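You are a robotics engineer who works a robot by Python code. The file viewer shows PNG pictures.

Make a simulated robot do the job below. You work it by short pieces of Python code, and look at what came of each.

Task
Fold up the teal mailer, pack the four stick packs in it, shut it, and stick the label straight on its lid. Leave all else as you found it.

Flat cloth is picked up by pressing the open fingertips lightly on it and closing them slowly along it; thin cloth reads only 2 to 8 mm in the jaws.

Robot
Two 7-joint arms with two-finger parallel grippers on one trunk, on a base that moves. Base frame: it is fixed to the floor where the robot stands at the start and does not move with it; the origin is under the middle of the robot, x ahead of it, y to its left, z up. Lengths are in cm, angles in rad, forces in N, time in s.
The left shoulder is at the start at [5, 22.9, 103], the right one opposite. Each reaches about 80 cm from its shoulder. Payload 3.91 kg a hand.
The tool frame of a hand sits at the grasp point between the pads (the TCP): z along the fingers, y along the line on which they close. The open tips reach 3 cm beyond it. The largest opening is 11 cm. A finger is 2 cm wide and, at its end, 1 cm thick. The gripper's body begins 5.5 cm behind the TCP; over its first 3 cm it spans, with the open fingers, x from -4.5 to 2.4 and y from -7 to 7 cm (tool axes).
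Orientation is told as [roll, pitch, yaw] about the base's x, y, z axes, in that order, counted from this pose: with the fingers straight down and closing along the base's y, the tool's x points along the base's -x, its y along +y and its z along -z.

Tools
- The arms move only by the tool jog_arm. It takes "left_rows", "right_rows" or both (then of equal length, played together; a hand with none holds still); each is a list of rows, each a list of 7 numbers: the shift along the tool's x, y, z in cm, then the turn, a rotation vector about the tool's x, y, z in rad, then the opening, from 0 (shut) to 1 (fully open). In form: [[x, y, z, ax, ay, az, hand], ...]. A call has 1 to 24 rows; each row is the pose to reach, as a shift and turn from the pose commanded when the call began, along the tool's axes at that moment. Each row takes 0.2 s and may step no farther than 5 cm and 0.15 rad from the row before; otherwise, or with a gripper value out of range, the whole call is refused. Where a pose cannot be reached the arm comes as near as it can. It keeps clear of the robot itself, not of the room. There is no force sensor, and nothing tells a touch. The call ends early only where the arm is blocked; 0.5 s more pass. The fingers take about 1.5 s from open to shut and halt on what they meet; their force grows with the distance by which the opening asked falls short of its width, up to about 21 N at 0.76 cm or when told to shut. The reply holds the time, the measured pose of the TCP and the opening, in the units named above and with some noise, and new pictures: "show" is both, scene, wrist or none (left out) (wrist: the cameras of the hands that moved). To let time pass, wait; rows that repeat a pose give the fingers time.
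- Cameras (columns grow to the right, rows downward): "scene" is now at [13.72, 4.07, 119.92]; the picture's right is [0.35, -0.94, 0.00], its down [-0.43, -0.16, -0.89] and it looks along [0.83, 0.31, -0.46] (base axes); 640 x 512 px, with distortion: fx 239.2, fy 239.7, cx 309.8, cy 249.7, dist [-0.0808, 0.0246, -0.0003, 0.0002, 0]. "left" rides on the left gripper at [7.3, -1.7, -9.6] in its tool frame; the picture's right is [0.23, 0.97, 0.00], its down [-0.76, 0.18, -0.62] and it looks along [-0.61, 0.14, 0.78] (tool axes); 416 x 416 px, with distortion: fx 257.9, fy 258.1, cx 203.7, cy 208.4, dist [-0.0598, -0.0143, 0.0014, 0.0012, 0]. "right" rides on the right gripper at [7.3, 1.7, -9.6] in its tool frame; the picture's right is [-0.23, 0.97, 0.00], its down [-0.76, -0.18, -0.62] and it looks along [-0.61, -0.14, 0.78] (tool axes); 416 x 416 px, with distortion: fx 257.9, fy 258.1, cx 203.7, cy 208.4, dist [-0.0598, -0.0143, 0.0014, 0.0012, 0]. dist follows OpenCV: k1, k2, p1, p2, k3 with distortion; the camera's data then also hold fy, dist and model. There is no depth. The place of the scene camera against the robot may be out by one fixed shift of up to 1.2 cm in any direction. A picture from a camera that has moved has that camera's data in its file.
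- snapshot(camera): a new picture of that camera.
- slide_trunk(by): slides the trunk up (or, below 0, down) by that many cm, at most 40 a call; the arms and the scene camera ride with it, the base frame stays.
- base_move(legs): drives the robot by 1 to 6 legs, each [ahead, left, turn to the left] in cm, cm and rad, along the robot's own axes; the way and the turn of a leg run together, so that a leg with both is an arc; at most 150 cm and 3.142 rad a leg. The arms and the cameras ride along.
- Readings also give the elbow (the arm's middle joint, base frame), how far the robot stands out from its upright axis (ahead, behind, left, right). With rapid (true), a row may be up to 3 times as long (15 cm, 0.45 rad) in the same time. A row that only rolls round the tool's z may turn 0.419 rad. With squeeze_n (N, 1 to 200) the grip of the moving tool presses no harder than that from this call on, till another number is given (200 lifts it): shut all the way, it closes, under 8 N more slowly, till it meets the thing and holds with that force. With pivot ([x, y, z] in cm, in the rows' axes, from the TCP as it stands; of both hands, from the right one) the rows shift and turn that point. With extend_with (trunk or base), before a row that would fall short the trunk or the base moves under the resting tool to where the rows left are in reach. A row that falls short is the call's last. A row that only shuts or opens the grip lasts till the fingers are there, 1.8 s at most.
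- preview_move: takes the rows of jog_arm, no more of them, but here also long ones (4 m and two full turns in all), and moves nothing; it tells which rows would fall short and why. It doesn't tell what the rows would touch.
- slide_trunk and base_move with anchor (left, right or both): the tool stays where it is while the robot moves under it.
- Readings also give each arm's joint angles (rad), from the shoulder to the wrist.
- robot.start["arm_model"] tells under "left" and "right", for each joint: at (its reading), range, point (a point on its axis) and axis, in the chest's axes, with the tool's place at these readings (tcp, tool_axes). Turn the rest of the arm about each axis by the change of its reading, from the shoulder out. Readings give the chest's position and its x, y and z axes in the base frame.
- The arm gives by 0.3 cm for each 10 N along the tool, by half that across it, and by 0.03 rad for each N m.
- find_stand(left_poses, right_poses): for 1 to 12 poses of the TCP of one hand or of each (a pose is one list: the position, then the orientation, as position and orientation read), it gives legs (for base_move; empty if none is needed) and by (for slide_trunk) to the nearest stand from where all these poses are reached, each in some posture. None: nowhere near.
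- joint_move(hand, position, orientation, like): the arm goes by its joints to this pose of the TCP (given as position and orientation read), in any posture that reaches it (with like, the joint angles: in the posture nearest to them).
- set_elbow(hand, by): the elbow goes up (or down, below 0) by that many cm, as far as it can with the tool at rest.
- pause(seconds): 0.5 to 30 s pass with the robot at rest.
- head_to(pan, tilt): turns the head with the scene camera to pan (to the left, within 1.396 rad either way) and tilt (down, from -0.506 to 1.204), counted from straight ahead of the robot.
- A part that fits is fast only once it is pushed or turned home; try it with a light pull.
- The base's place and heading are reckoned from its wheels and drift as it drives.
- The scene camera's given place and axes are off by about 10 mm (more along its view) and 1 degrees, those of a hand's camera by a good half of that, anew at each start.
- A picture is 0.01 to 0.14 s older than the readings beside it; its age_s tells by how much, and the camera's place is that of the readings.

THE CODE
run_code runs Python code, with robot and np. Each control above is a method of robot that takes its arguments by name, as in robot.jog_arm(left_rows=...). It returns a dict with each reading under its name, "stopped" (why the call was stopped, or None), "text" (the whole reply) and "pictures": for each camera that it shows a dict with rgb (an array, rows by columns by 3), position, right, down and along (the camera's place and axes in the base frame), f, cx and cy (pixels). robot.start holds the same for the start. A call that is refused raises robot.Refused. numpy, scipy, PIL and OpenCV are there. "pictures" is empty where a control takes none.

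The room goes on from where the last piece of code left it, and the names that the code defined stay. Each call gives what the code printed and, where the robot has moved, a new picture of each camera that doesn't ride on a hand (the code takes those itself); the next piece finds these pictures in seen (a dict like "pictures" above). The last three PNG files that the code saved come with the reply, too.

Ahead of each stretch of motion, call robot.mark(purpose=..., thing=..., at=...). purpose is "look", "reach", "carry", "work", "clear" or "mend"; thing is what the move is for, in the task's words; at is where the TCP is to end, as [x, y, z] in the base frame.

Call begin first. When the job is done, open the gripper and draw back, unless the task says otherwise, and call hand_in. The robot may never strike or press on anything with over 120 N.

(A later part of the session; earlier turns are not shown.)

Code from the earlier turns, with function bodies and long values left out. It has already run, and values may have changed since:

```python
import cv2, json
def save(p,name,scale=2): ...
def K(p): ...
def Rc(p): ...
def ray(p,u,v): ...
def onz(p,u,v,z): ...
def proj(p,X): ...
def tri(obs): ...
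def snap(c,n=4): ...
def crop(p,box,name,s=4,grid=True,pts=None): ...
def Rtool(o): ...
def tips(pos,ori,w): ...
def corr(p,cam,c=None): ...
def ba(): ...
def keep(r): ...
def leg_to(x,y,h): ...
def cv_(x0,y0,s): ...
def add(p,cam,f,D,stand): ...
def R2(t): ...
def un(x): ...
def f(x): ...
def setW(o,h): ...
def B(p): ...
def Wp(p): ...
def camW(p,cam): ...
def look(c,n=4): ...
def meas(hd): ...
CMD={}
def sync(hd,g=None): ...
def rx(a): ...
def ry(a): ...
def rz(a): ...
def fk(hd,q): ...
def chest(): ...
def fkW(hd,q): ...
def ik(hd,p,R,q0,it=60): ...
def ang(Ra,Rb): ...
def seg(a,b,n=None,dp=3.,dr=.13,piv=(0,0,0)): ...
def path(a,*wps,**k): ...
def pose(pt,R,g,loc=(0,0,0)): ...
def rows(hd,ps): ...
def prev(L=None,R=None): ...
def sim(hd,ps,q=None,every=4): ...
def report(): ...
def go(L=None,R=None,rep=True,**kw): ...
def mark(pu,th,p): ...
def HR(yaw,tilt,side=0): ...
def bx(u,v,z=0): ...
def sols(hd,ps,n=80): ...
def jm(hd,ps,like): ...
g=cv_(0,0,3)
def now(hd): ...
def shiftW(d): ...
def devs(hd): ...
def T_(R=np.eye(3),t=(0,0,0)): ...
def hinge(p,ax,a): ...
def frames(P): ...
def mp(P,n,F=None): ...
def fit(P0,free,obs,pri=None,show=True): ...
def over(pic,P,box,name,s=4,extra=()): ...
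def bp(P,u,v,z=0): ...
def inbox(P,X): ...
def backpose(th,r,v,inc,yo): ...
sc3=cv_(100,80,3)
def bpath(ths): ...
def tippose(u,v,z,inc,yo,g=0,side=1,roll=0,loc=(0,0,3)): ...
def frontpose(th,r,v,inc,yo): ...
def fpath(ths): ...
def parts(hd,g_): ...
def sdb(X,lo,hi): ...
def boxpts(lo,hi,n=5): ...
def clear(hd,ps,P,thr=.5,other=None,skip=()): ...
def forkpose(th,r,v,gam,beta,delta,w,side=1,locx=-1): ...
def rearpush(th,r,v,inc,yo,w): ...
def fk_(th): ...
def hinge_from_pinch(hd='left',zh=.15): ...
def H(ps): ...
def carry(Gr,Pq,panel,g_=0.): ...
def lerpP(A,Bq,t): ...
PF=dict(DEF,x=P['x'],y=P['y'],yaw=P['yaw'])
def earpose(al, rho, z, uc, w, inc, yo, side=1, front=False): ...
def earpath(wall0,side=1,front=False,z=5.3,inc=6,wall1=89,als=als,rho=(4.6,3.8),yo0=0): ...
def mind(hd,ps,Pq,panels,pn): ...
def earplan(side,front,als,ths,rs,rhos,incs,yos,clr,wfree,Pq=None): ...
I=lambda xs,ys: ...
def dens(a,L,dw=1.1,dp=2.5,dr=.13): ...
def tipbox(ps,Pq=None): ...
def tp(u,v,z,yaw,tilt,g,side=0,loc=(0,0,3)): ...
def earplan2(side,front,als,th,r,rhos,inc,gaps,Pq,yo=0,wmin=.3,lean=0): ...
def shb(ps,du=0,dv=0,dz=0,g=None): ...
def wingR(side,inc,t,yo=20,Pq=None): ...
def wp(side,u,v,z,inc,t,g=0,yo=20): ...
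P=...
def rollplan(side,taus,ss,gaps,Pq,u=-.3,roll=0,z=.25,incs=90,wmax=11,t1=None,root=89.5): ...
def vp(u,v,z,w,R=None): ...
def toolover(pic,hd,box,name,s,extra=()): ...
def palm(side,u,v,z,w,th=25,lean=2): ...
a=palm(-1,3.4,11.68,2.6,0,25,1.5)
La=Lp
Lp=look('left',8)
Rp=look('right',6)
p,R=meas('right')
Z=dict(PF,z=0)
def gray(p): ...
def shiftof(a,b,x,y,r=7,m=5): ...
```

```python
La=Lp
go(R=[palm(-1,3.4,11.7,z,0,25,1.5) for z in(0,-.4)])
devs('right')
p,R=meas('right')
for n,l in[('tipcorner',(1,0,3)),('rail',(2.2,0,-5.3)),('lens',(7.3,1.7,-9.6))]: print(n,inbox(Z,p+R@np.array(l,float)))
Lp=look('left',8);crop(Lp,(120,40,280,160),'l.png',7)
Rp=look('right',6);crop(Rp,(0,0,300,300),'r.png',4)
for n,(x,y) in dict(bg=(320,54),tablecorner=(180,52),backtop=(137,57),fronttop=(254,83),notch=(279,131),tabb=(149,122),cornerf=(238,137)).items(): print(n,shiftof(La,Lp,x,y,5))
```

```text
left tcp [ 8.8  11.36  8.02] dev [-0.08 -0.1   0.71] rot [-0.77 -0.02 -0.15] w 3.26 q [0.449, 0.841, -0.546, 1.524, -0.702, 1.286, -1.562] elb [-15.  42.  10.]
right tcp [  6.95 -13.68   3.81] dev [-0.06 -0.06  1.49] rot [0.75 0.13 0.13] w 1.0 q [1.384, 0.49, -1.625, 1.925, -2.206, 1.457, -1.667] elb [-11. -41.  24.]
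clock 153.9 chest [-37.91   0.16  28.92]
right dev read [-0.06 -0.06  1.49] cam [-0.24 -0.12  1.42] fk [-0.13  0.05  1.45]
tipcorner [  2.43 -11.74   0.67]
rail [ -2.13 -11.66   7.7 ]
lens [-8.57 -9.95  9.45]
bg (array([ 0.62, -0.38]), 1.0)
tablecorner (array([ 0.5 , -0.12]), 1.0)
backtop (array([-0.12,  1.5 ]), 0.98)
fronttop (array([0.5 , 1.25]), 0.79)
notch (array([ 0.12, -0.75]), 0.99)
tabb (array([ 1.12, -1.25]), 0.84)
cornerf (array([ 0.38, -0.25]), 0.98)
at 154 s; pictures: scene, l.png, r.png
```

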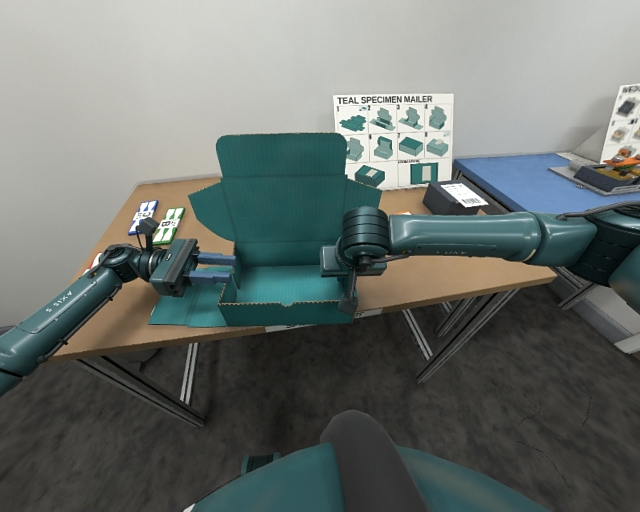

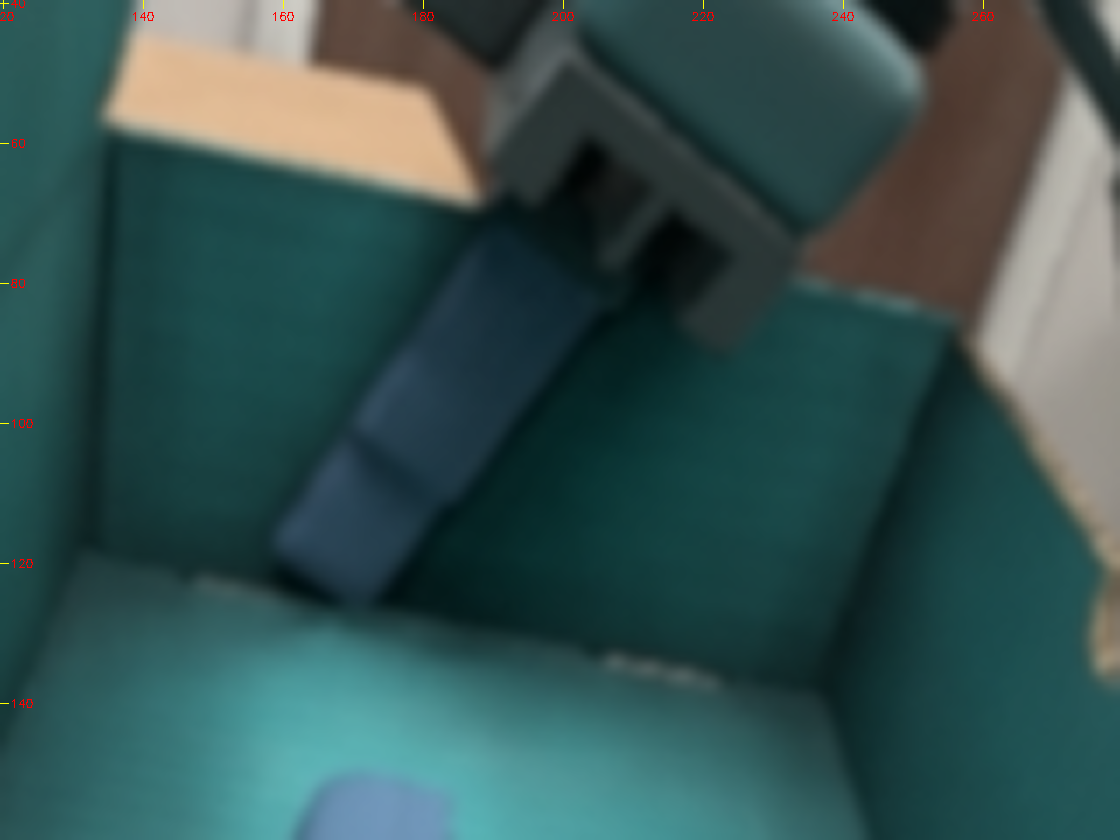

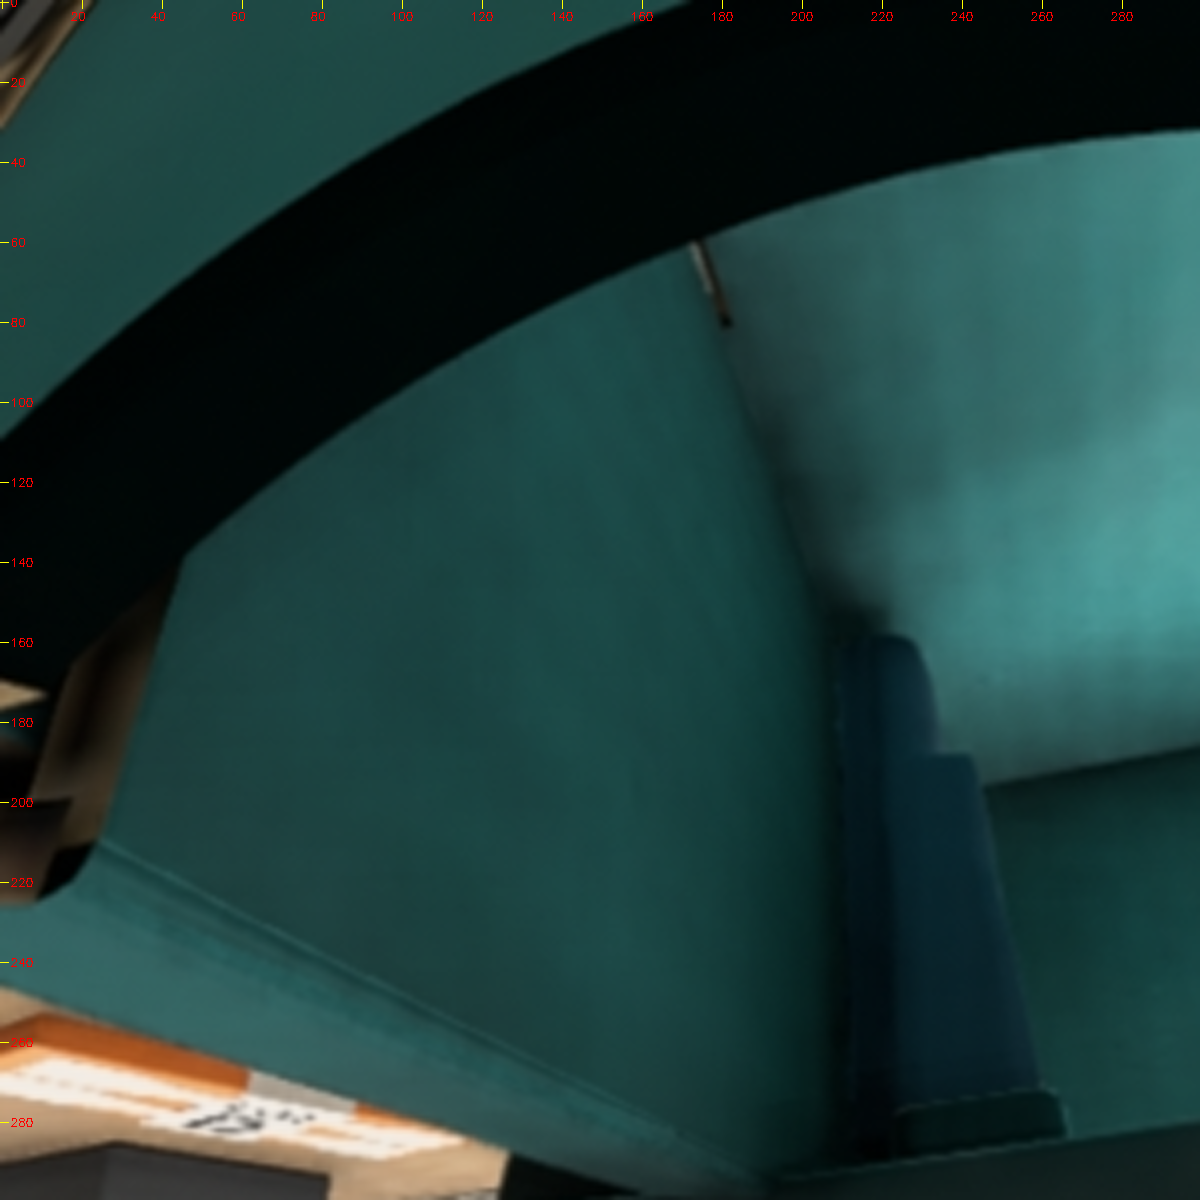

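```python
La=Lp
mark('work','check that the right wall of the teal mailer stays locked',palm(-1,3.4,11.6,2.2,0)[0])
go(R=[palm(-1,3.4,11.7,-.3,1.6,25,1.5),palm(-1,3.4,11.65,-.2,2.4,25,1.5)],squeeze_n=200)
p,R=meas('right');print(inbox(Z,p+R@np.array([2.2,0,-5.3])))
Lb=look('left',8);crop(Lb,(120,40,280,160),'l0.png',7)
go(R=[palm(-1,3.4,11.65,1.2,2.4,25,1.5),palm(-1,3.4,11.65,2.2,2.4,25,1.5)])
Lp=look('left',8);crop(Lp,(120,40,280,160),'l.png',7)
Rp=look('right',6);crop(Rp,(0,0,300,300),'r.png',4)
for n,(x,y) in dict(tablecorner=(180,52),backtop=(137,58),notch=(279,131),cornerf=(238,137)).items(): print(n,shiftof(La,Lb,x,y,5),shiftof(La,Lp,x,y,5))
```

```text
left tcp [ 8.81 11.36  8.02] dev [-0.07 -0.11  0.71] rot [-0.66 -0.05 -0.1 ] w 3.21 q [0.449, 0.843, -0.546, 1.524, -0.702, 1.288, -1.56] elb [-15.  42.  10.]
right tcp [  6.78 -13.69   3.7 ] dev [-0.24 -0.12  1.18] rot [0.82 0.99 0.1 ] w 2.36 q [1.384, 0.489, -1.625, 1.918, -2.192, 1.463, -1.672] elb [-11. -41.  24.]
clock 154.9 chest [-37.89   0.15  28.91]
[ -2.24 -11.69   7.65]
left tcp [ 8.84 11.34  7.99] dev [-0.03 -0.12  0.68] rot [-0.77 -0.04 -0.33] w 3.19 q [0.449, 0.843, -0.546, 1.527, -0.702, 1.288, -1.562] elb [-15.  42.  10.]
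right tcp [  6.74 -13.65   5.12] dev [-0.28 -0.08  0.2 ] rot [-0.08  0.2  -0.02] w 2.36 q [1.412, 0.485, -1.613, 1.939, -2.178, 1.496, -1.663] elb [-11. -40.  24.]
clock 155.8 chest [-37.68   0.06  29.03]
tablecorner (array([-0.12, -0.12]), 1.0) (array([-0.5 , -0.12]), 1.0)
backtop (array([ 0.  , -0.12]), 1.0) (array([ 0.  , -0.38]), 1.0)
notch (array([-0.25,  0.  ]), 0.99) (array([-0.62, -0.38]), 0.99)
cornerf (array([0., 0.]), 1.0) (array([-0.25, -0.12]), 0.98)
at 156 s; pictures: scene, l0.png, l.png, r.png
```

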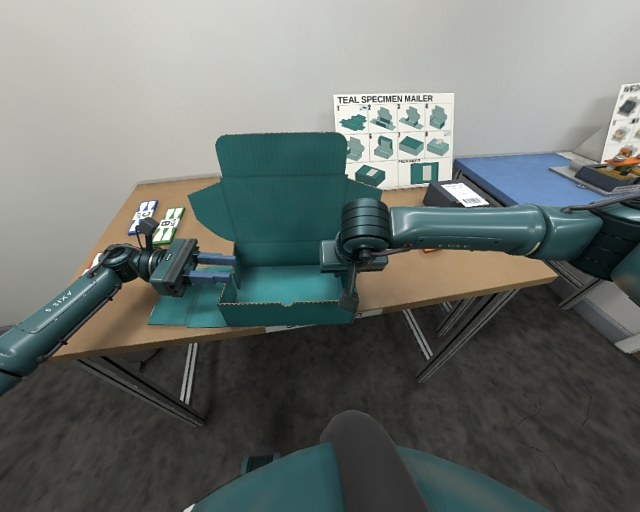

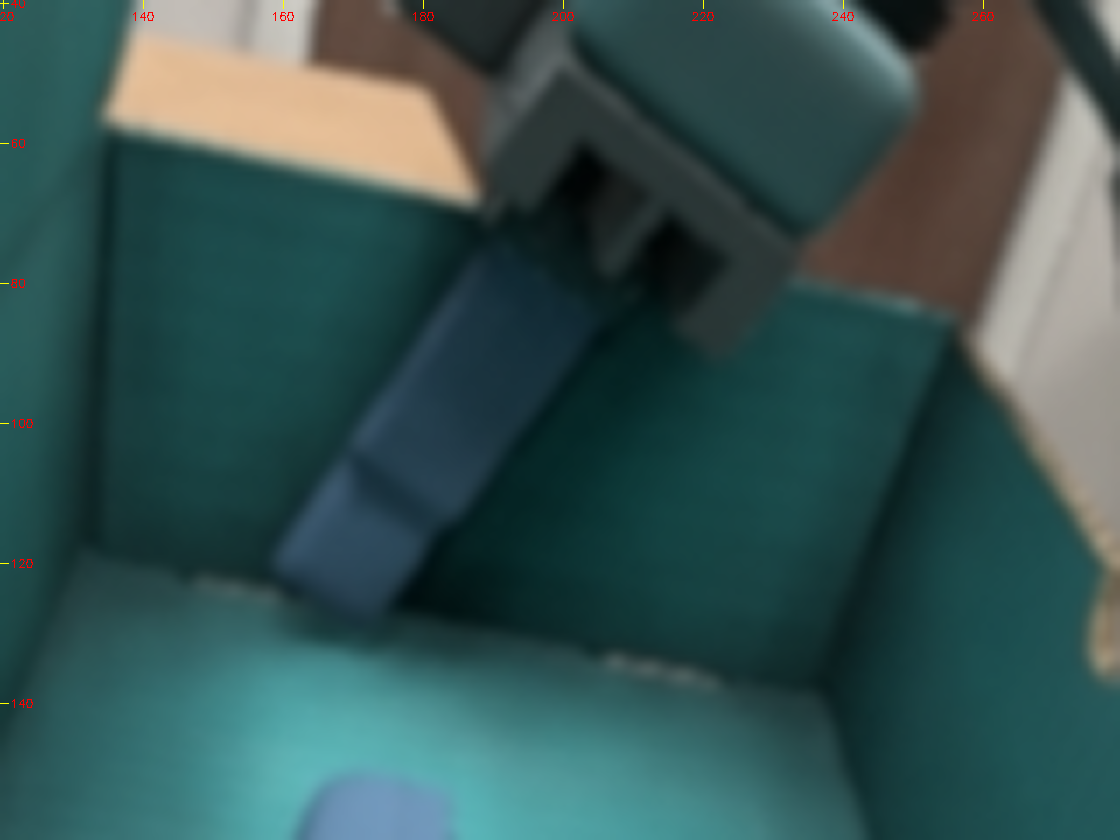

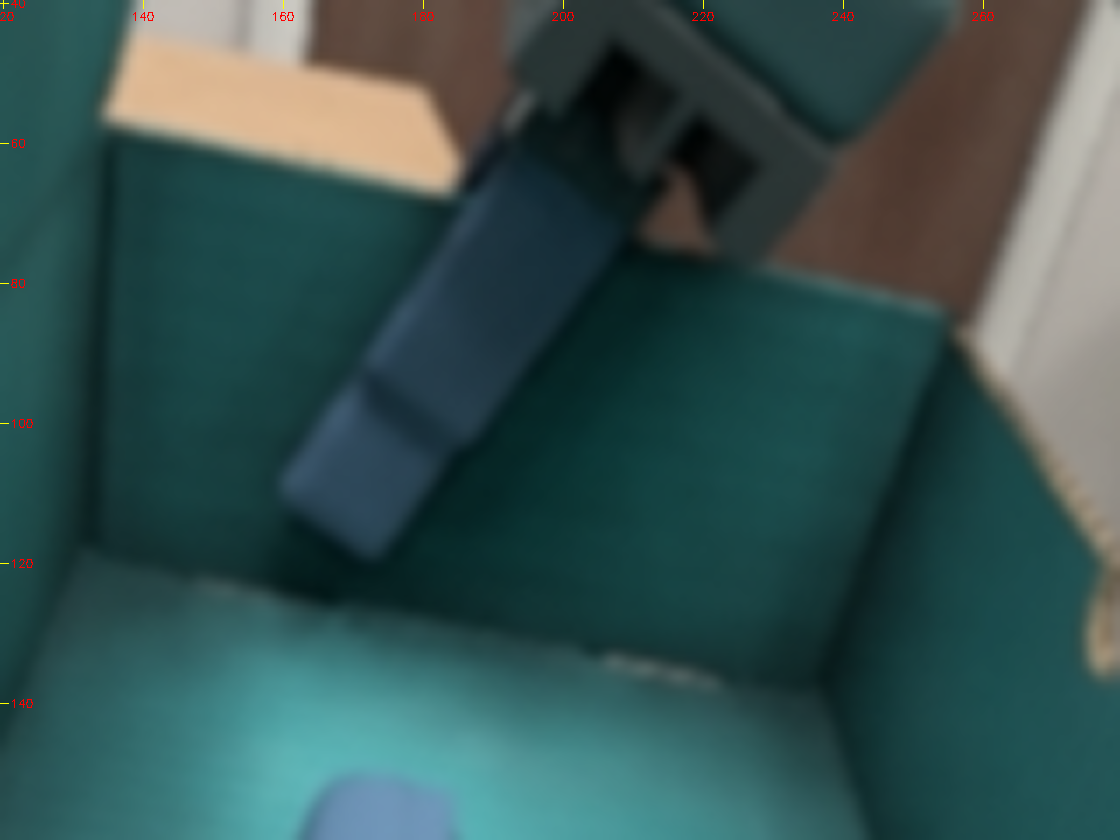

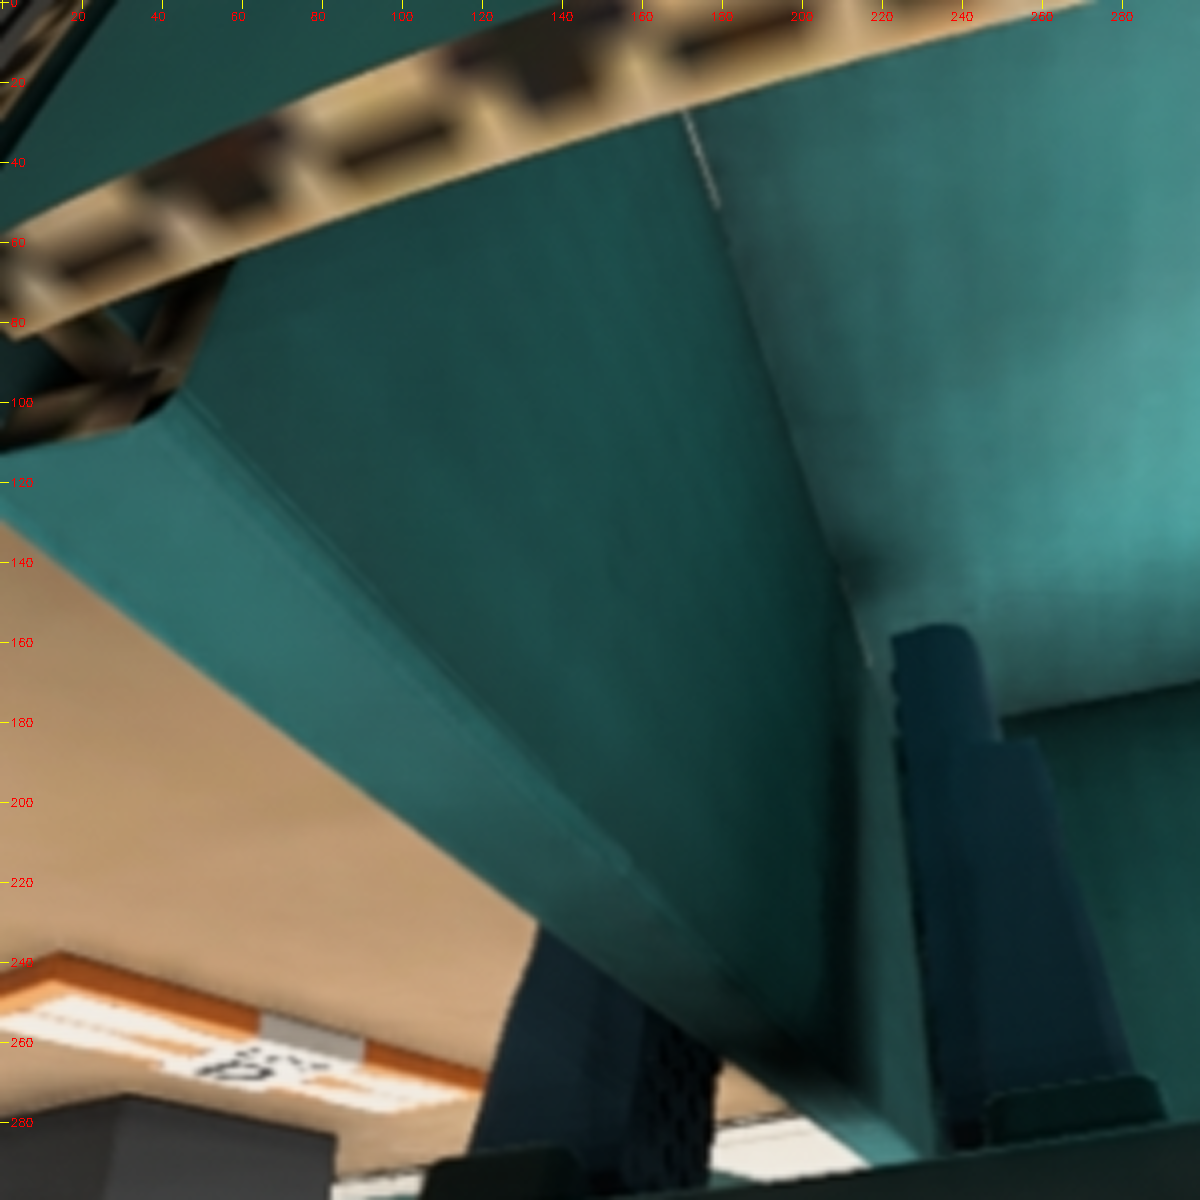

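```python
P.update(t1R=88,t2R=92,rootR=90,feR=90,beR=90,z=.2)
gripR=palm(-1,3.4,11.68,2.2,0,25,0)
def Hm(ps): M=np.eye(4);M[:3,:3]=ps[1];M[:3,3]=ps[0];return M
def held(ps,P0,P1,panel='base',g=None):
    M=frames(P1)[panel]@np.linalg.inv(frames(P0)[panel])@Hm(ps);return (M[:3,3],M[:3,:3],ps[2] if g is None else g)
def moved(P0,du=0,dv=0,roll=0,lift=0):
    c=bp(dict(PF,x=P0['x'],y=P0['y'],yaw=P0['yaw']),du,dv-12+12*np.cos(np.radians(roll)),0)
    return dict(P0,x=c[0],y=c[1],z=P0['z']+12*np.sin(np.radians(roll))+lift,roll=roll)
P0_=dict(P);Pa=moved(P0_,1.5,0,3,.35);Pb=moved(P0_,6,0,6.5,.35);Pc=moved(P0_,6,0,0,-.05)
PFold=dict(PF);PFn=dict(PF,x=Pc['x'],y=Pc['y'])
def wp(side,u,v,z,inc,t,g=0,yo=15,tl=25,Pq=None):
    Pq=Pq or PF;R=rz(Pq['yaw'])@ry(-tl*t)@rz(-Pq['yaw'])@wingR(side,inc,t,yo,Pq)
    return pose(bp(Pq,u,side*v,z),R,g,(0,0,3))
l1=shb(CMD['left'],0,.3,2.3); l2=wp(1,-4.5,19,9.5,13,0,.15,5,Pq=PFn); l3=wp(1,-2.5,29.5,7.5,21,0,0,12,Pq=PFn); l4=wp(1,-1,31,3,24,0,0,Pq=PFn); l5=wp(1,-1,25.7,1.6,24,0,0,Pq=PFn)
AL=path(CMD['left'],l1,l2,l3,l4,l5,dp=3)
n0=3
AR=[gripR]*n0+[held(gripR,P0_,lerpP(P0_,Pa,t)) for t in(.5,1)]+[held(gripR,P0_,lerpP(Pa,Pb,t)) for t in np.linspace(0,1,5)[1:]]
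PS=[P0_]*n0+[lerpP(P0_,Pa,t) for t in(.5,1)]+[lerpP(Pa,Pb,t) for t in np.linspace(0,1,5)[1:]]
for i,a in enumerate(AL): print(i,tipbox(a,PFn).round(1),clear('left',a,PS[min(i,len(PS)-1)],1.))
WGL=[(-.7,24.6,3.4,26,.04),(-.3,23.4,5.7,30,.1),(.3,21.1,7.6,38,.25),(.9,18.7,8.6,46,.4),(1.5,16.6,8.8,52,.52),(2,14.6,9.1,60,.65),(2.5,12.8,9.7,69,.79),(2.9,11.2,10.8,79,.92)]
WL=[wp(1,*w,Pq=PFn) for w in WGL]
for a,(ph,ta) in zip(WL,[(21,0),(31,0),(44,4),(56,12),(66,14),(78,14),(88,18),(89,34)]): print(ph,ta,clear('left',a,dict(Pc,rootL=ph,t1L=ta/2,t2L=ta/2),1.,other=held(gripR,P0_,Pc)))
sim('left',AL+path(l5,*WL),every=3);sim('right',AR)
```

```text
0 [-6.  10.8  9.2] 
1 [-5.5 13.5  9.2] 
2 [-5.  16.2  9.3] 
3 [-4.5 19.   9.3] 
4 [-4.  21.6  8.8] 
5 [-3.5 24.2  8.3] 
6 [-3.  26.9  7.8] 
7 [-2.5 29.5  7.3] 
8 [-1.7 30.2  5. ] 
9 [-1.  31.   2.8] 
10 [-1.  28.4  2.1] 
11 [-1.  25.7  1.4] fing+/t2L 1.0, motor/TABLE 0.9, tip+/TABLE 0.7, tip-/TABLE 0.7
21 0 tip+/t2L 0.0, fing+/t2L -0.1, tip-/t2L 0.0, fing-/t2L -0.0
31 0 tip+/t2L -0.1, fing+/t2L -0.0, tip-/t2L -0.1, fing-/t2L -0.2
44 4 tip+/t2L 0.2, fing+/t2L 0.6, tip-/t2L -0.1, fing-/t2L 0.1
56 12 tip+/t2L 0.4, tip-/t2L 0.0, fing-/t2L 0.7
66 14 tip+/t2L 0.3, tip-/t2L -0.1, fing-/t2L 0.6
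78 14 tip+/t2L 0.3, tip-/t2L -0.2, fing-/t2L 0.7
88 18 tip+/t2L 0.3, tip-/t2L -0.1, fing-/t2L 0.8
89 34 tip+/t2L 0.2, tip-/t2L -0.3, fing-/t2L 0.9
0 err 0.000 [ 0.46  0.87 -0.54  1.56 -0.69  1.28 -1.52] elb [-15.  43.  11.] wr [13. 30. 11.]
3 err 0.000 [ 0.45  1.05 -0.48  1.52 -0.7   1.3  -1.5 ] elb [-16.  47.  15.] wr [12. 38. 14.]
6 err 0.000 [ 0.48  1.12 -0.46  1.34 -0.73  1.4  -1.55] elb [-17.  48.  17.] wr [13. 45. 15.]
9 err 0.000 [ 0.52  1.06 -0.51  1.15 -0.83  1.41 -1.62] elb [-16.  47.  16.] wr [14. 48. 12.]
12 err 0.000 [ 0.48  1.06 -0.52  1.39 -0.9   1.22 -1.56] elb [-16.  47.  16.] wr [13. 41. 13.]
15 err 0.000 [ 0.56  1.09 -0.54  1.53 -1.04  1.18 -1.59] elb [-15.  47.  17.] wr [13. 38. 18.]
18 err 0.000 [ 0.64  1.09 -0.58  1.66 -1.23  1.15 -1.67] elb [-14.  47.  18.] wr [13. 34. 22.]
21 err 0.000 [ 0.73  1.05 -0.63  1.75 -1.43  1.16 -1.75] elb [-13.  46.  18.] wr [12. 30. 24.]
24 err 0.000 [ 0.82  1.   -0.7   1.82 -1.61  1.19 -1.83] elb [-11.  45.  18.] wr [11. 26. 26.]
27 err 0.000 [ 0.92  0.93 -0.79  1.87 -1.8   1.28 -1.9 ] elb [-9. 43. 18.] wr [10. 22. 27.]
30 err 0.000 [ 1.05  0.84 -0.9   1.9  -1.97  1.42 -2.  ] elb [-6. 41. 19.] wr [ 9. 17. 29.]
32 err 0.000 [ 1.13  0.77 -0.97  1.91 -2.05  1.52 -2.06] elb [-4. 39. 20.] wr [ 8. 13. 30.]
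0 err 0.000 [ 1.4   0.5  -1.61  1.94 -2.19  1.47 -1.66] elb [-11. -41.  24.] wr [ -1. -12.  22.]
4 err 0.000 [ 1.4   0.53 -1.58  1.91 -2.17  1.4  -1.7 ] elb [-12. -41.  24.] wr [  0. -14.  22.]
8 err 0.000 [ 1.39  0.52 -1.55  1.75 -2.13  1.29 -1.83] elb [-11. -41.  24.] wr [  5. -16.  22.]
at 156 s; pictures: none, as the robot has not moved
```

```python
mark('reach','left side wall of the teal mailer',l5[0])
go(L=[CMD['left']]+AL[:10],R=[gripR]+AR)
P=dict(Pb,front=88,back=88);PF=dict(PFn)
S0=look('scene');Lp=look('left')
over(S0,P,(100,80,480,450),'s.png',3);over(Lp,P,(0,0,416,320),'l.png',3)
```

```text
left tcp [16.13 30.76  4.34] dev [ 0.06 -0.03  0.12] rot [ 0.17 -0.03 -0.64] w 0.0 q [0.524, 1.058, -0.494, 1.15, -0.852, 1.426, -1.616] elb [-15.  47.  16.]
right tcp [ 12.82 -15.17   5.39] dev [-0.02 -0.05  0.11] rot [-0.23  0.19 -0.16] w 0.89 q [1.393, 0.517, -1.55, 1.749, -2.121, 1.299, -1.829] elb [-11. -41.  24.]
clock 158.6 chest [-37.7    0.11  28.97]
at 159 s; pictures: scene, s.png, l.png
```

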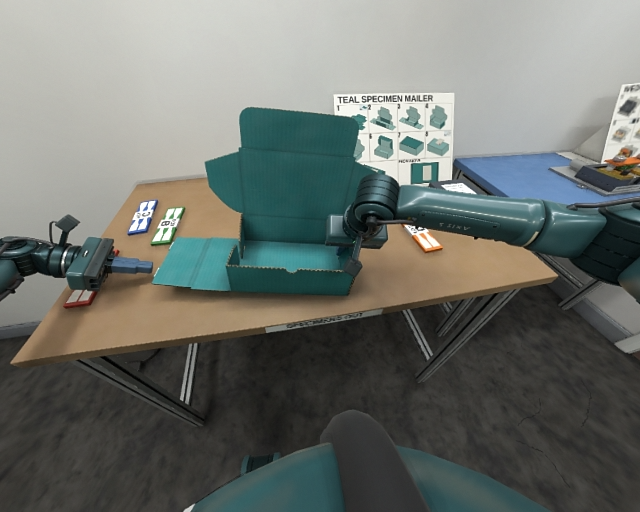

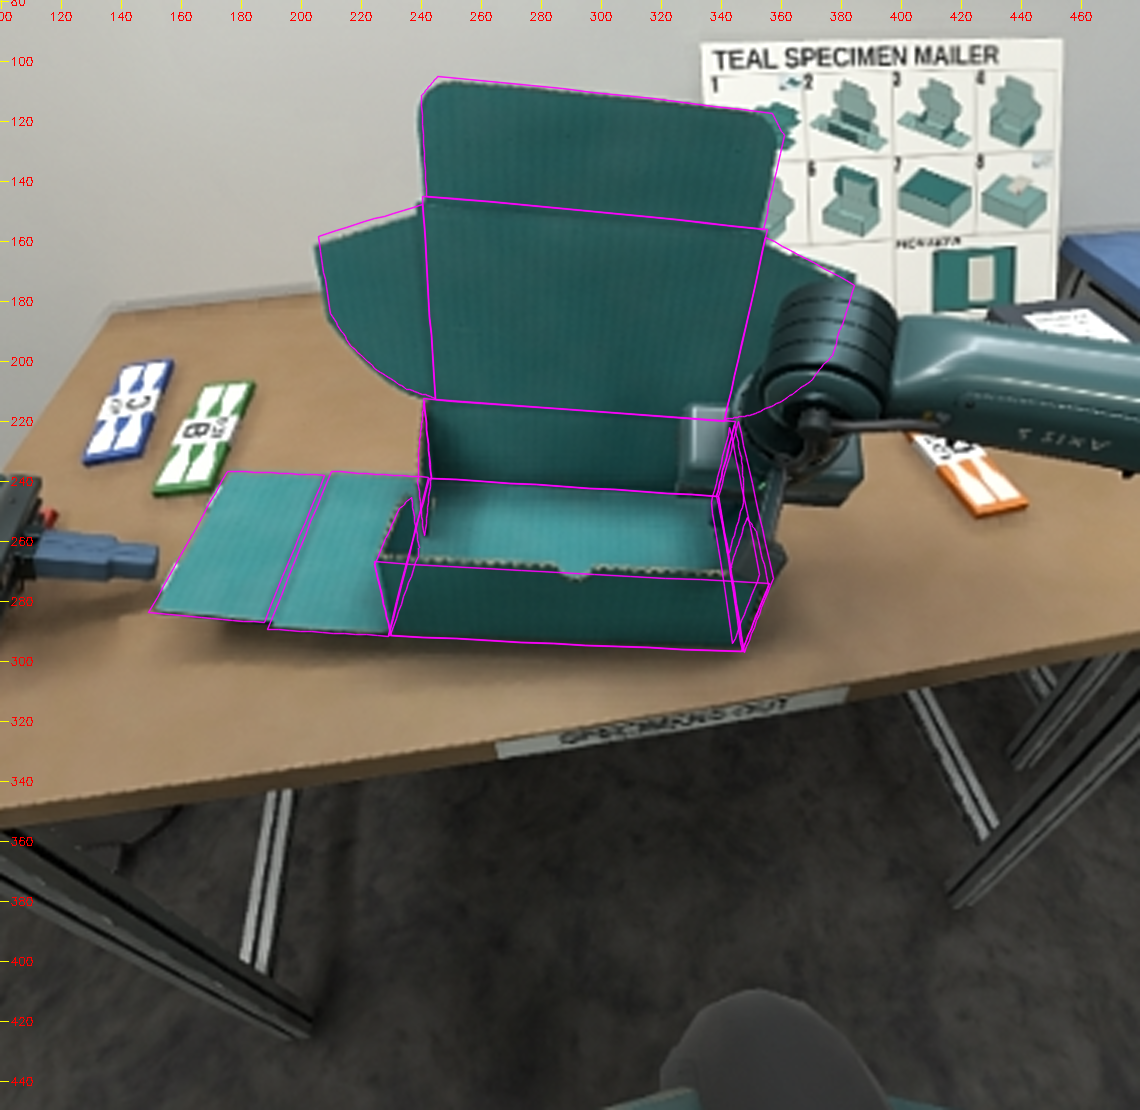

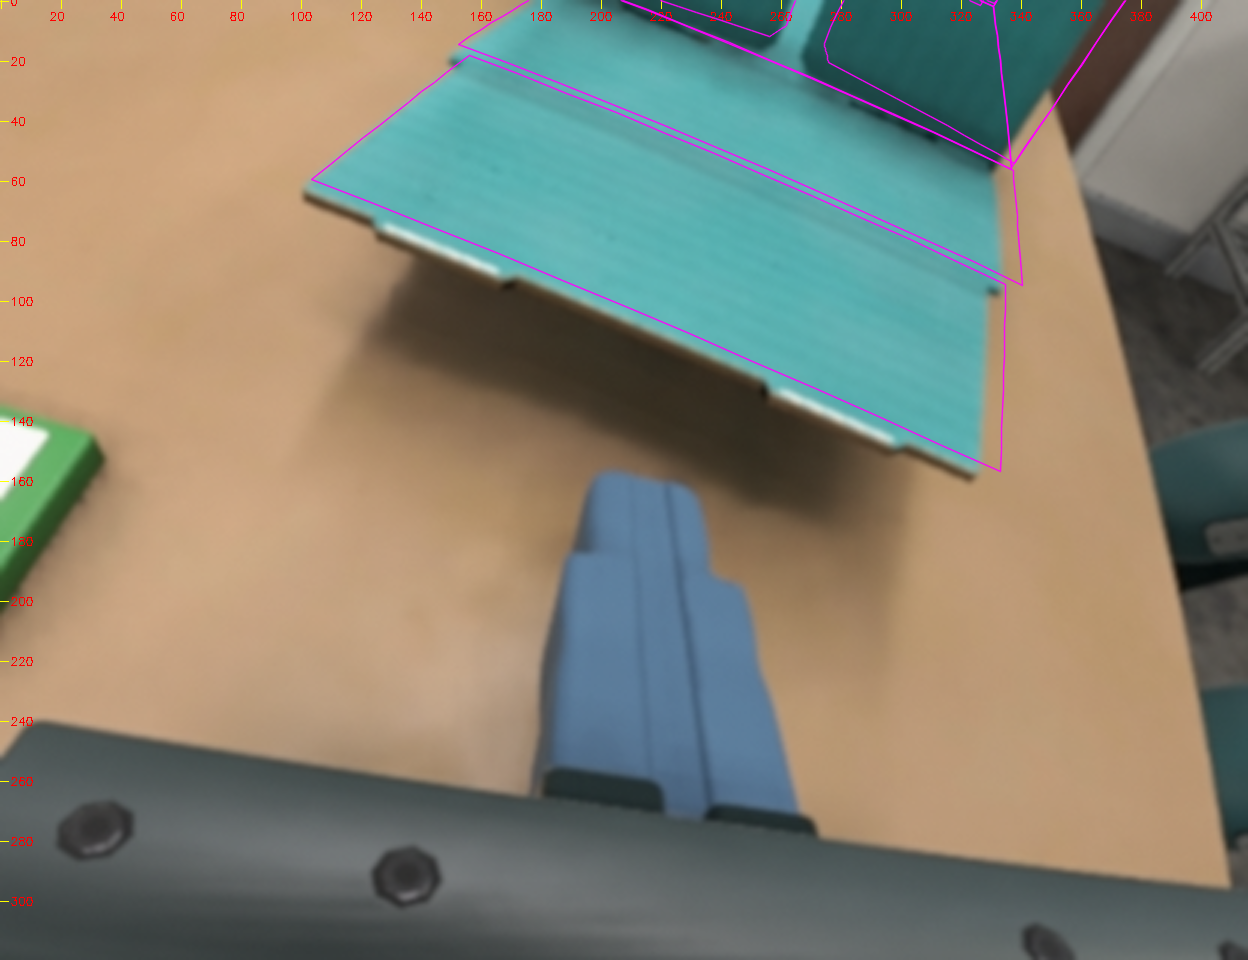

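```python
AL2=AL[10:]+path(l5,*WL[:6],dp=2.5)
AR2=[AR[-1]]*2+[held(gripR,P0_,lerpP(Pb,Pc,t)) for t in np.linspace(0,1,5)[1:]]
mark('work','fold left side wall of the teal mailer up',WL[5][0])
go(L=AL2,R=AR2)
P=dict(Pc,front=88,back=88,rootL=76,t1L=8,t2L=8)
S0=look('scene');Lp=look('left')
over(S0,P,(100,80,480,450),'s.png',3);over(Lp,P,(0,0,416,320),'l.png',3)
```

```text
left tcp [15.96 12.96 11.7 ] dev [ 0.01 -0.05  0.21] rot [ 0.35  0.03 -0.38] w 0.0 q [0.902, 0.955, -0.766, 1.861, -1.737, 1.251, -1.871] elb [-10.  44.  18.]
right tcp [ 12.82 -14.53   5.1 ] dev [-0.11  0.06  0.23] rot [-0.24  0.12 -0.54] w 0.89 q [1.422, 0.443, -1.59, 1.709, -2.138, 1.393, -1.819] elb [-10. -40.  24.]
clock 162.5 chest [-37.68   0.2   28.85]
at 162 s; pictures: scene, s.png, l.png
```

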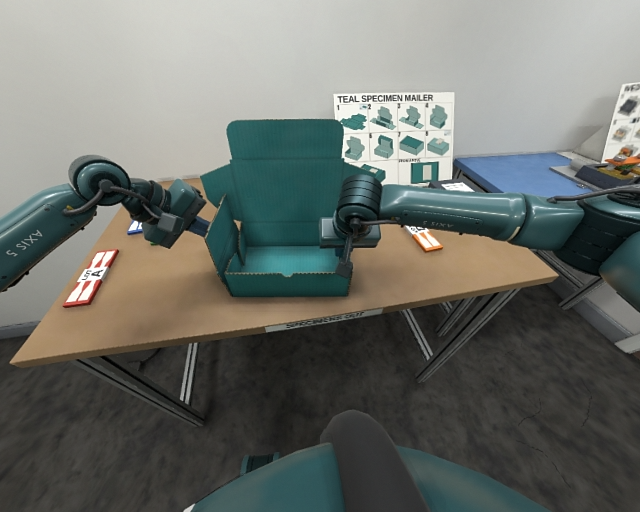

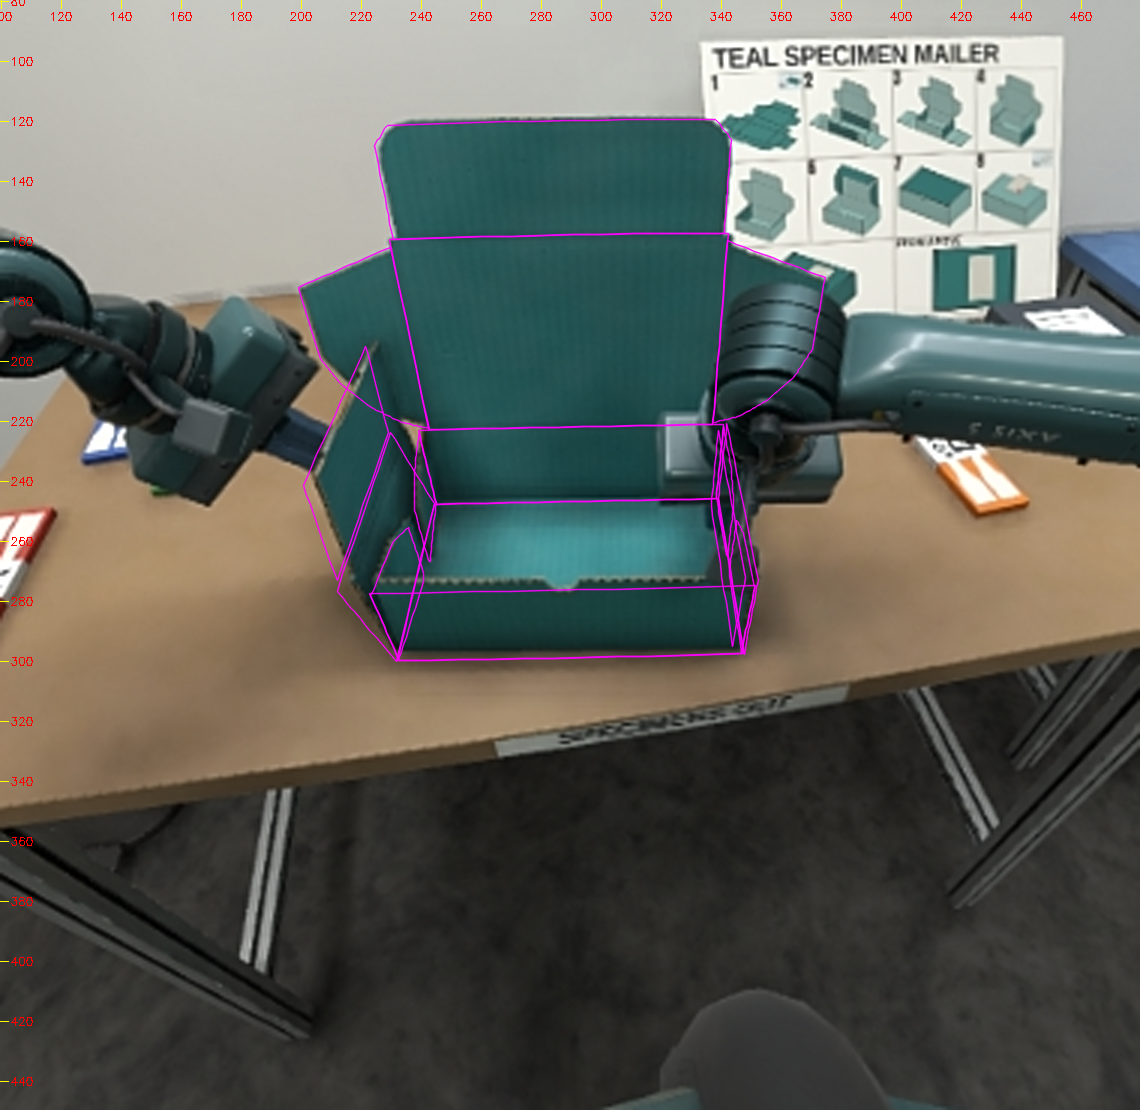

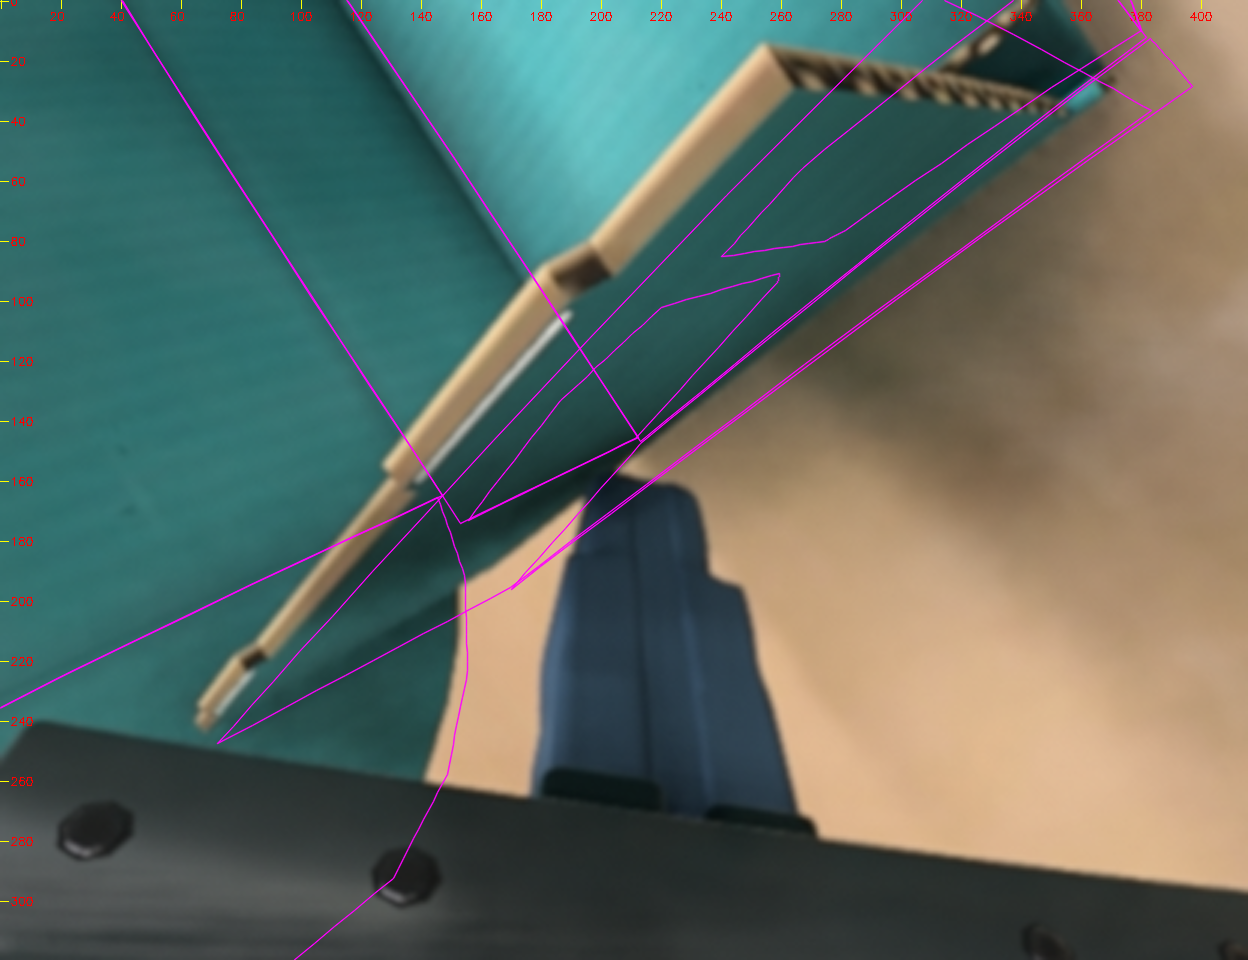

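```python
obs=[(Lp,g,{'wfL':(778,66),'stpL':(1098,92),'tabfL':(474,372),'tabbL':(226,690)}),(S0,sc3,{'fwL':(378,578),'cfL':(402,648),'cfR':(743,650),'wfL':(314,476),'wbL':(378,342),'dfL':(301,288),'lfL':(391,239),'lfR':(728,235),'bwL':(421,428),'cbL':(441,501)})]
Q=fit(P,['x','y','z','yaw','roll','pitch','rootL','t1L','t2L','front','back'],obs,pri={'t1L':10,'t2L':10,'roll':2,'pitch':2,'back':2,'front':2,'z':.3})
print(P['x'],P['y'],P['yaw'])
over(Lp,Q,(0,0,416,320),'l.png',3);over(S0,Q,(180,100,400,320),'s.png',5)
```

```text
{'x': '13.36±0.14', 'y': '-3.00±0.10', 'z': '0.00±0.11', 'yaw': '-9.56±0.43', 'roll': '-0.60±0.42', 'pitch': '0.69±0.33', 'rootL': '80.86±1.04', 't1L': '4.42±7.24', 't2L': '5.45±7.90', 'front': '91.70±2.52', 'back': '89.33±0.78'}
res [-0.1 -0.3  0.2 -0.  -0.1  2.5 -0.2 -0.9 -0.7  0.9 -0.   1.5 -0.1 -1.   0.5  1.  -0.4 -0.3  0.3  0.   0.6  1.  -0.2 -0.2  0.6 -0.5 -0.3 -0.9]
12.609370288679317 -2.717915017704229 -8.8
at 162 s; pictures: l.png, s.png
```

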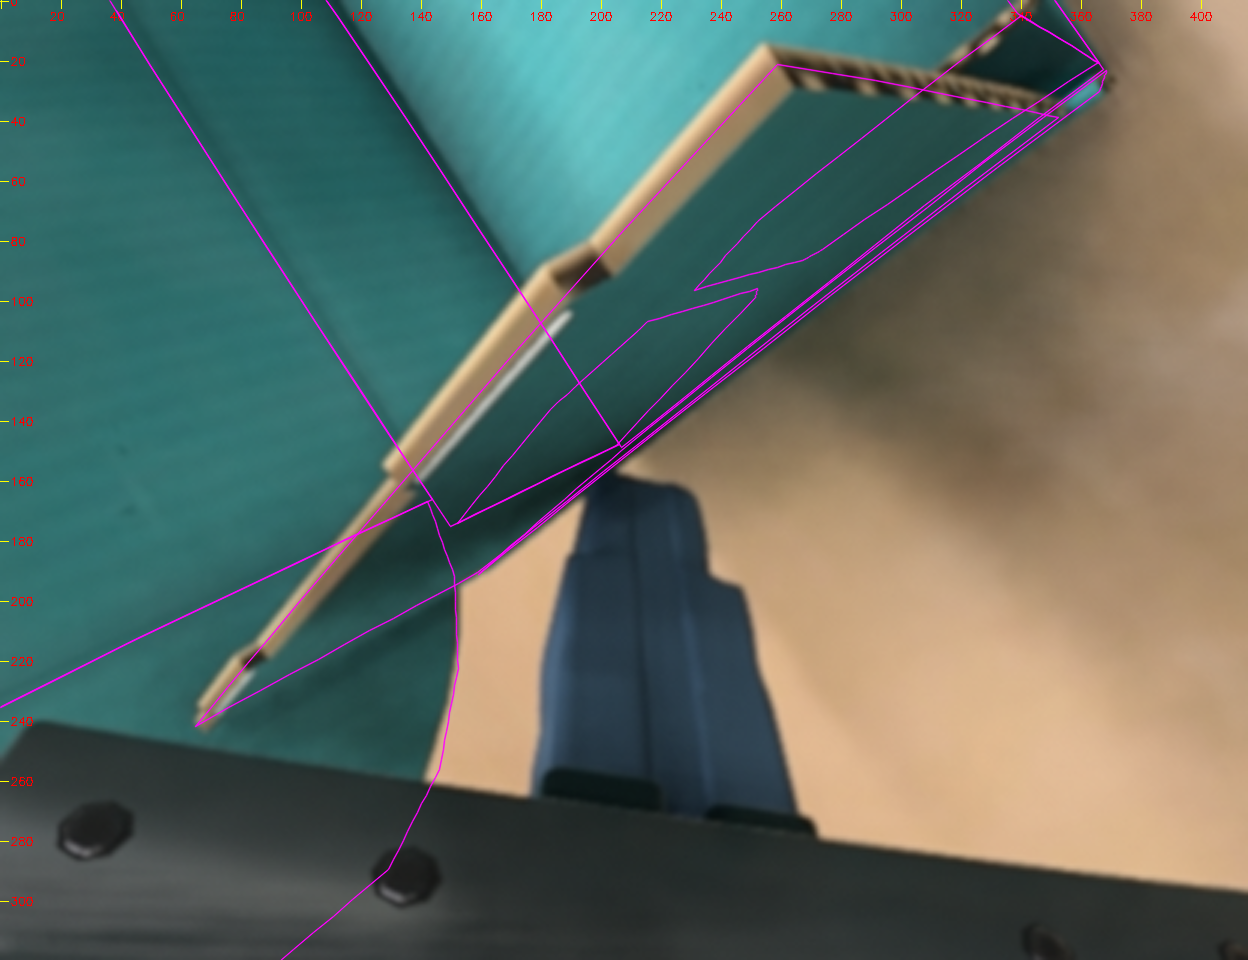

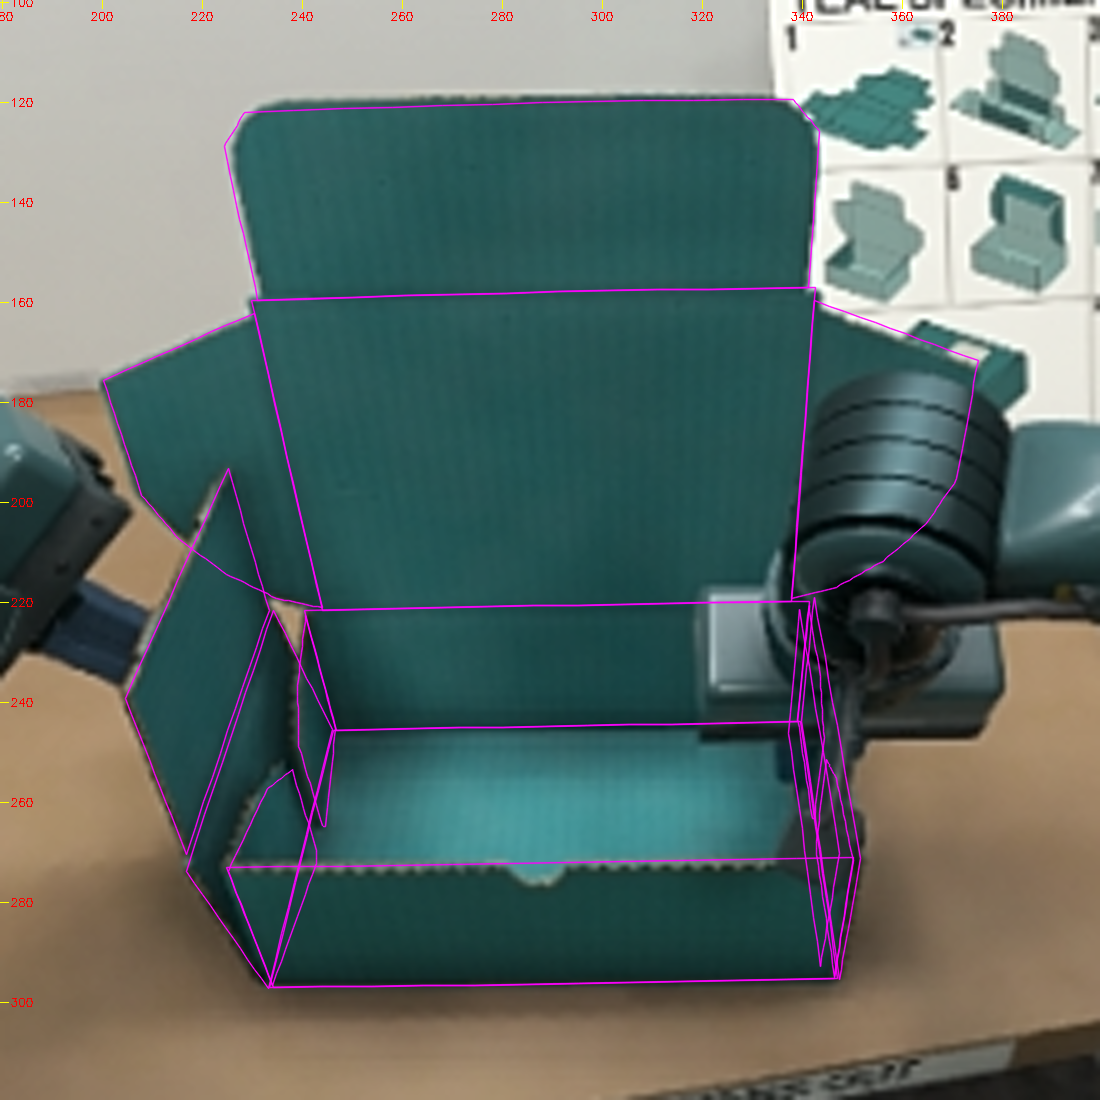

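```python
P.update(x=13.25,y=-3.0,yaw=-9.5,z=.2,front=90,back=89,rootL=81,t1L=5,t2L=5,roll=0,pitch=0);PF.update(x=13.25,y=-3.0,yaw=-9.5)
def rollplan(side,taus,ss,gaps,Pq,u=-.3,incs=90,wmax=11,t1=None,root=89.5,tl=0):
    S='L' if side>0 else 'R';n=len(taus);bc=lambda x:np.broadcast_to(x,(n,));out=[];Ps=[]
    t1=np.array(taus)/2 if t1 is None else t1
    for ta,s,gp,inc,wm,u_,rt,a1 in zip(taus,bc(ss),bc(gaps),bc(incs),bc(wmax),bc(u),bc(root),bc(t1)):
        q_=dict(Pq,**{'root'+S:rt,'t1'+S:a1,'t2'+S:ta-a1});F=frames(q_);M=F['t2'+S]
        X=(M@[u_,side*(20.25+s),-.2,1])[:3];N=M[:3,2]
        R=HR(Pq['yaw'],tl,-side*(90-inc))
        cen=X-N*(abs(N@R[:,0])*.9+abs(N@R[:,1])*.45)
        Xw=(F['root'+S]@[u_,side*17,-.15-gp,1])[:3];Nw=F['root'+S][:3,2];d=side*R[:,1]
        w=min(wm,max(0,((Xw-cen)@Nw)/(d@Nw)-.5))
        out.append(pose(cen+d*(w/2+.5),R,w/11,(0,0,3)));Ps.append(q_)
    return out,Ps
print(tipbox(CMD['left']))
WL2=[wp(1,2,13.0,9.9,69,.79),wp(1,2.6,11.5,11.1,79,.92)]
RL,RP=rollplan(1,[46,61,76,90],[4.3,4.7,4.9,5.0],[1,1,1,.8],P,u=3,incs=[85,89,90,90],wmax=[1.2,2.8,4.5,6.5],tl=25)
for a,(ph,ta) in zip(WL2,[(88,14),(89,30)]): print(ph,ta,clear('left',a,dict(P,rootL=ph,t1L=ta/2,t2L=ta/2),1.,other=CMD['right']))
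for e,q_ in zip(RL,RP): print(q_['t1L']*2,tipbox(e).round(2),'w %.1f'%(e[2]*11),clear('left',e,q_,.7,other=CMD['right']))
mark('work','roll left inner wall of the teal mailer over the ears',RL[-1][0])
go(L=dens(CMD['left'],WL2+RL,dp=1.8))
devs('left')
P.update(rootL=89,t1L=44,t2L=44)
S0=look('scene');Lp=look('left')
over(Lp,P,(0,0,416,320),'l.png',3);over(S0,P,(180,100,400,320),'s.png',5)
```

```text
[ 1.14 14.8   8.9 ]
88 14 tip+/t2L 0.5, tip-/t2L -0.1, fing-/t2L 0.8
89 30 tip+/t2L 0.4, tip-/t2L -0.1, fing-/t2L 0.9
46.0 [ 3.   10.37 11.67] w 1.2 tip-/t2L -0.0
61.0 [ 3.    9.89 11.09] w 2.8 tip-/t2L -0.0
76.0 [3.   9.82 9.99] w 4.5 tip-/t2L 0.0
90.0 [ 3.   10.05  8.68] w 5.9 tip-/t2L -0.0
left tcp [16.4   6.35 11.9 ] dev [-0.22 -0.28  0.3 ] rot [-0.02 -0.09 -0.29] w 5.96 q [1.232, 0.639, -1.136, 1.838, -2.169, 1.639, -2.112] elb [-2. 34. 21.]
right tcp [ 12.81 -14.55   5.09] dev [-0.12  0.04  0.22] rot [-0.21 -0.01 -0.29] w 0.89 q [1.422, 0.445, -1.59, 1.71, -2.138, 1.391, -1.82] elb [-10. -40.  24.]
clock 165.8 chest [-37.68   0.18  28.85]
left dev read [-0.22 -0.28  0.3 ] cam [ 0.   -0.26  0.07] fk [-0.15 -0.18  0.24]
at 166 s; pictures: scene, l.png, s.png
```

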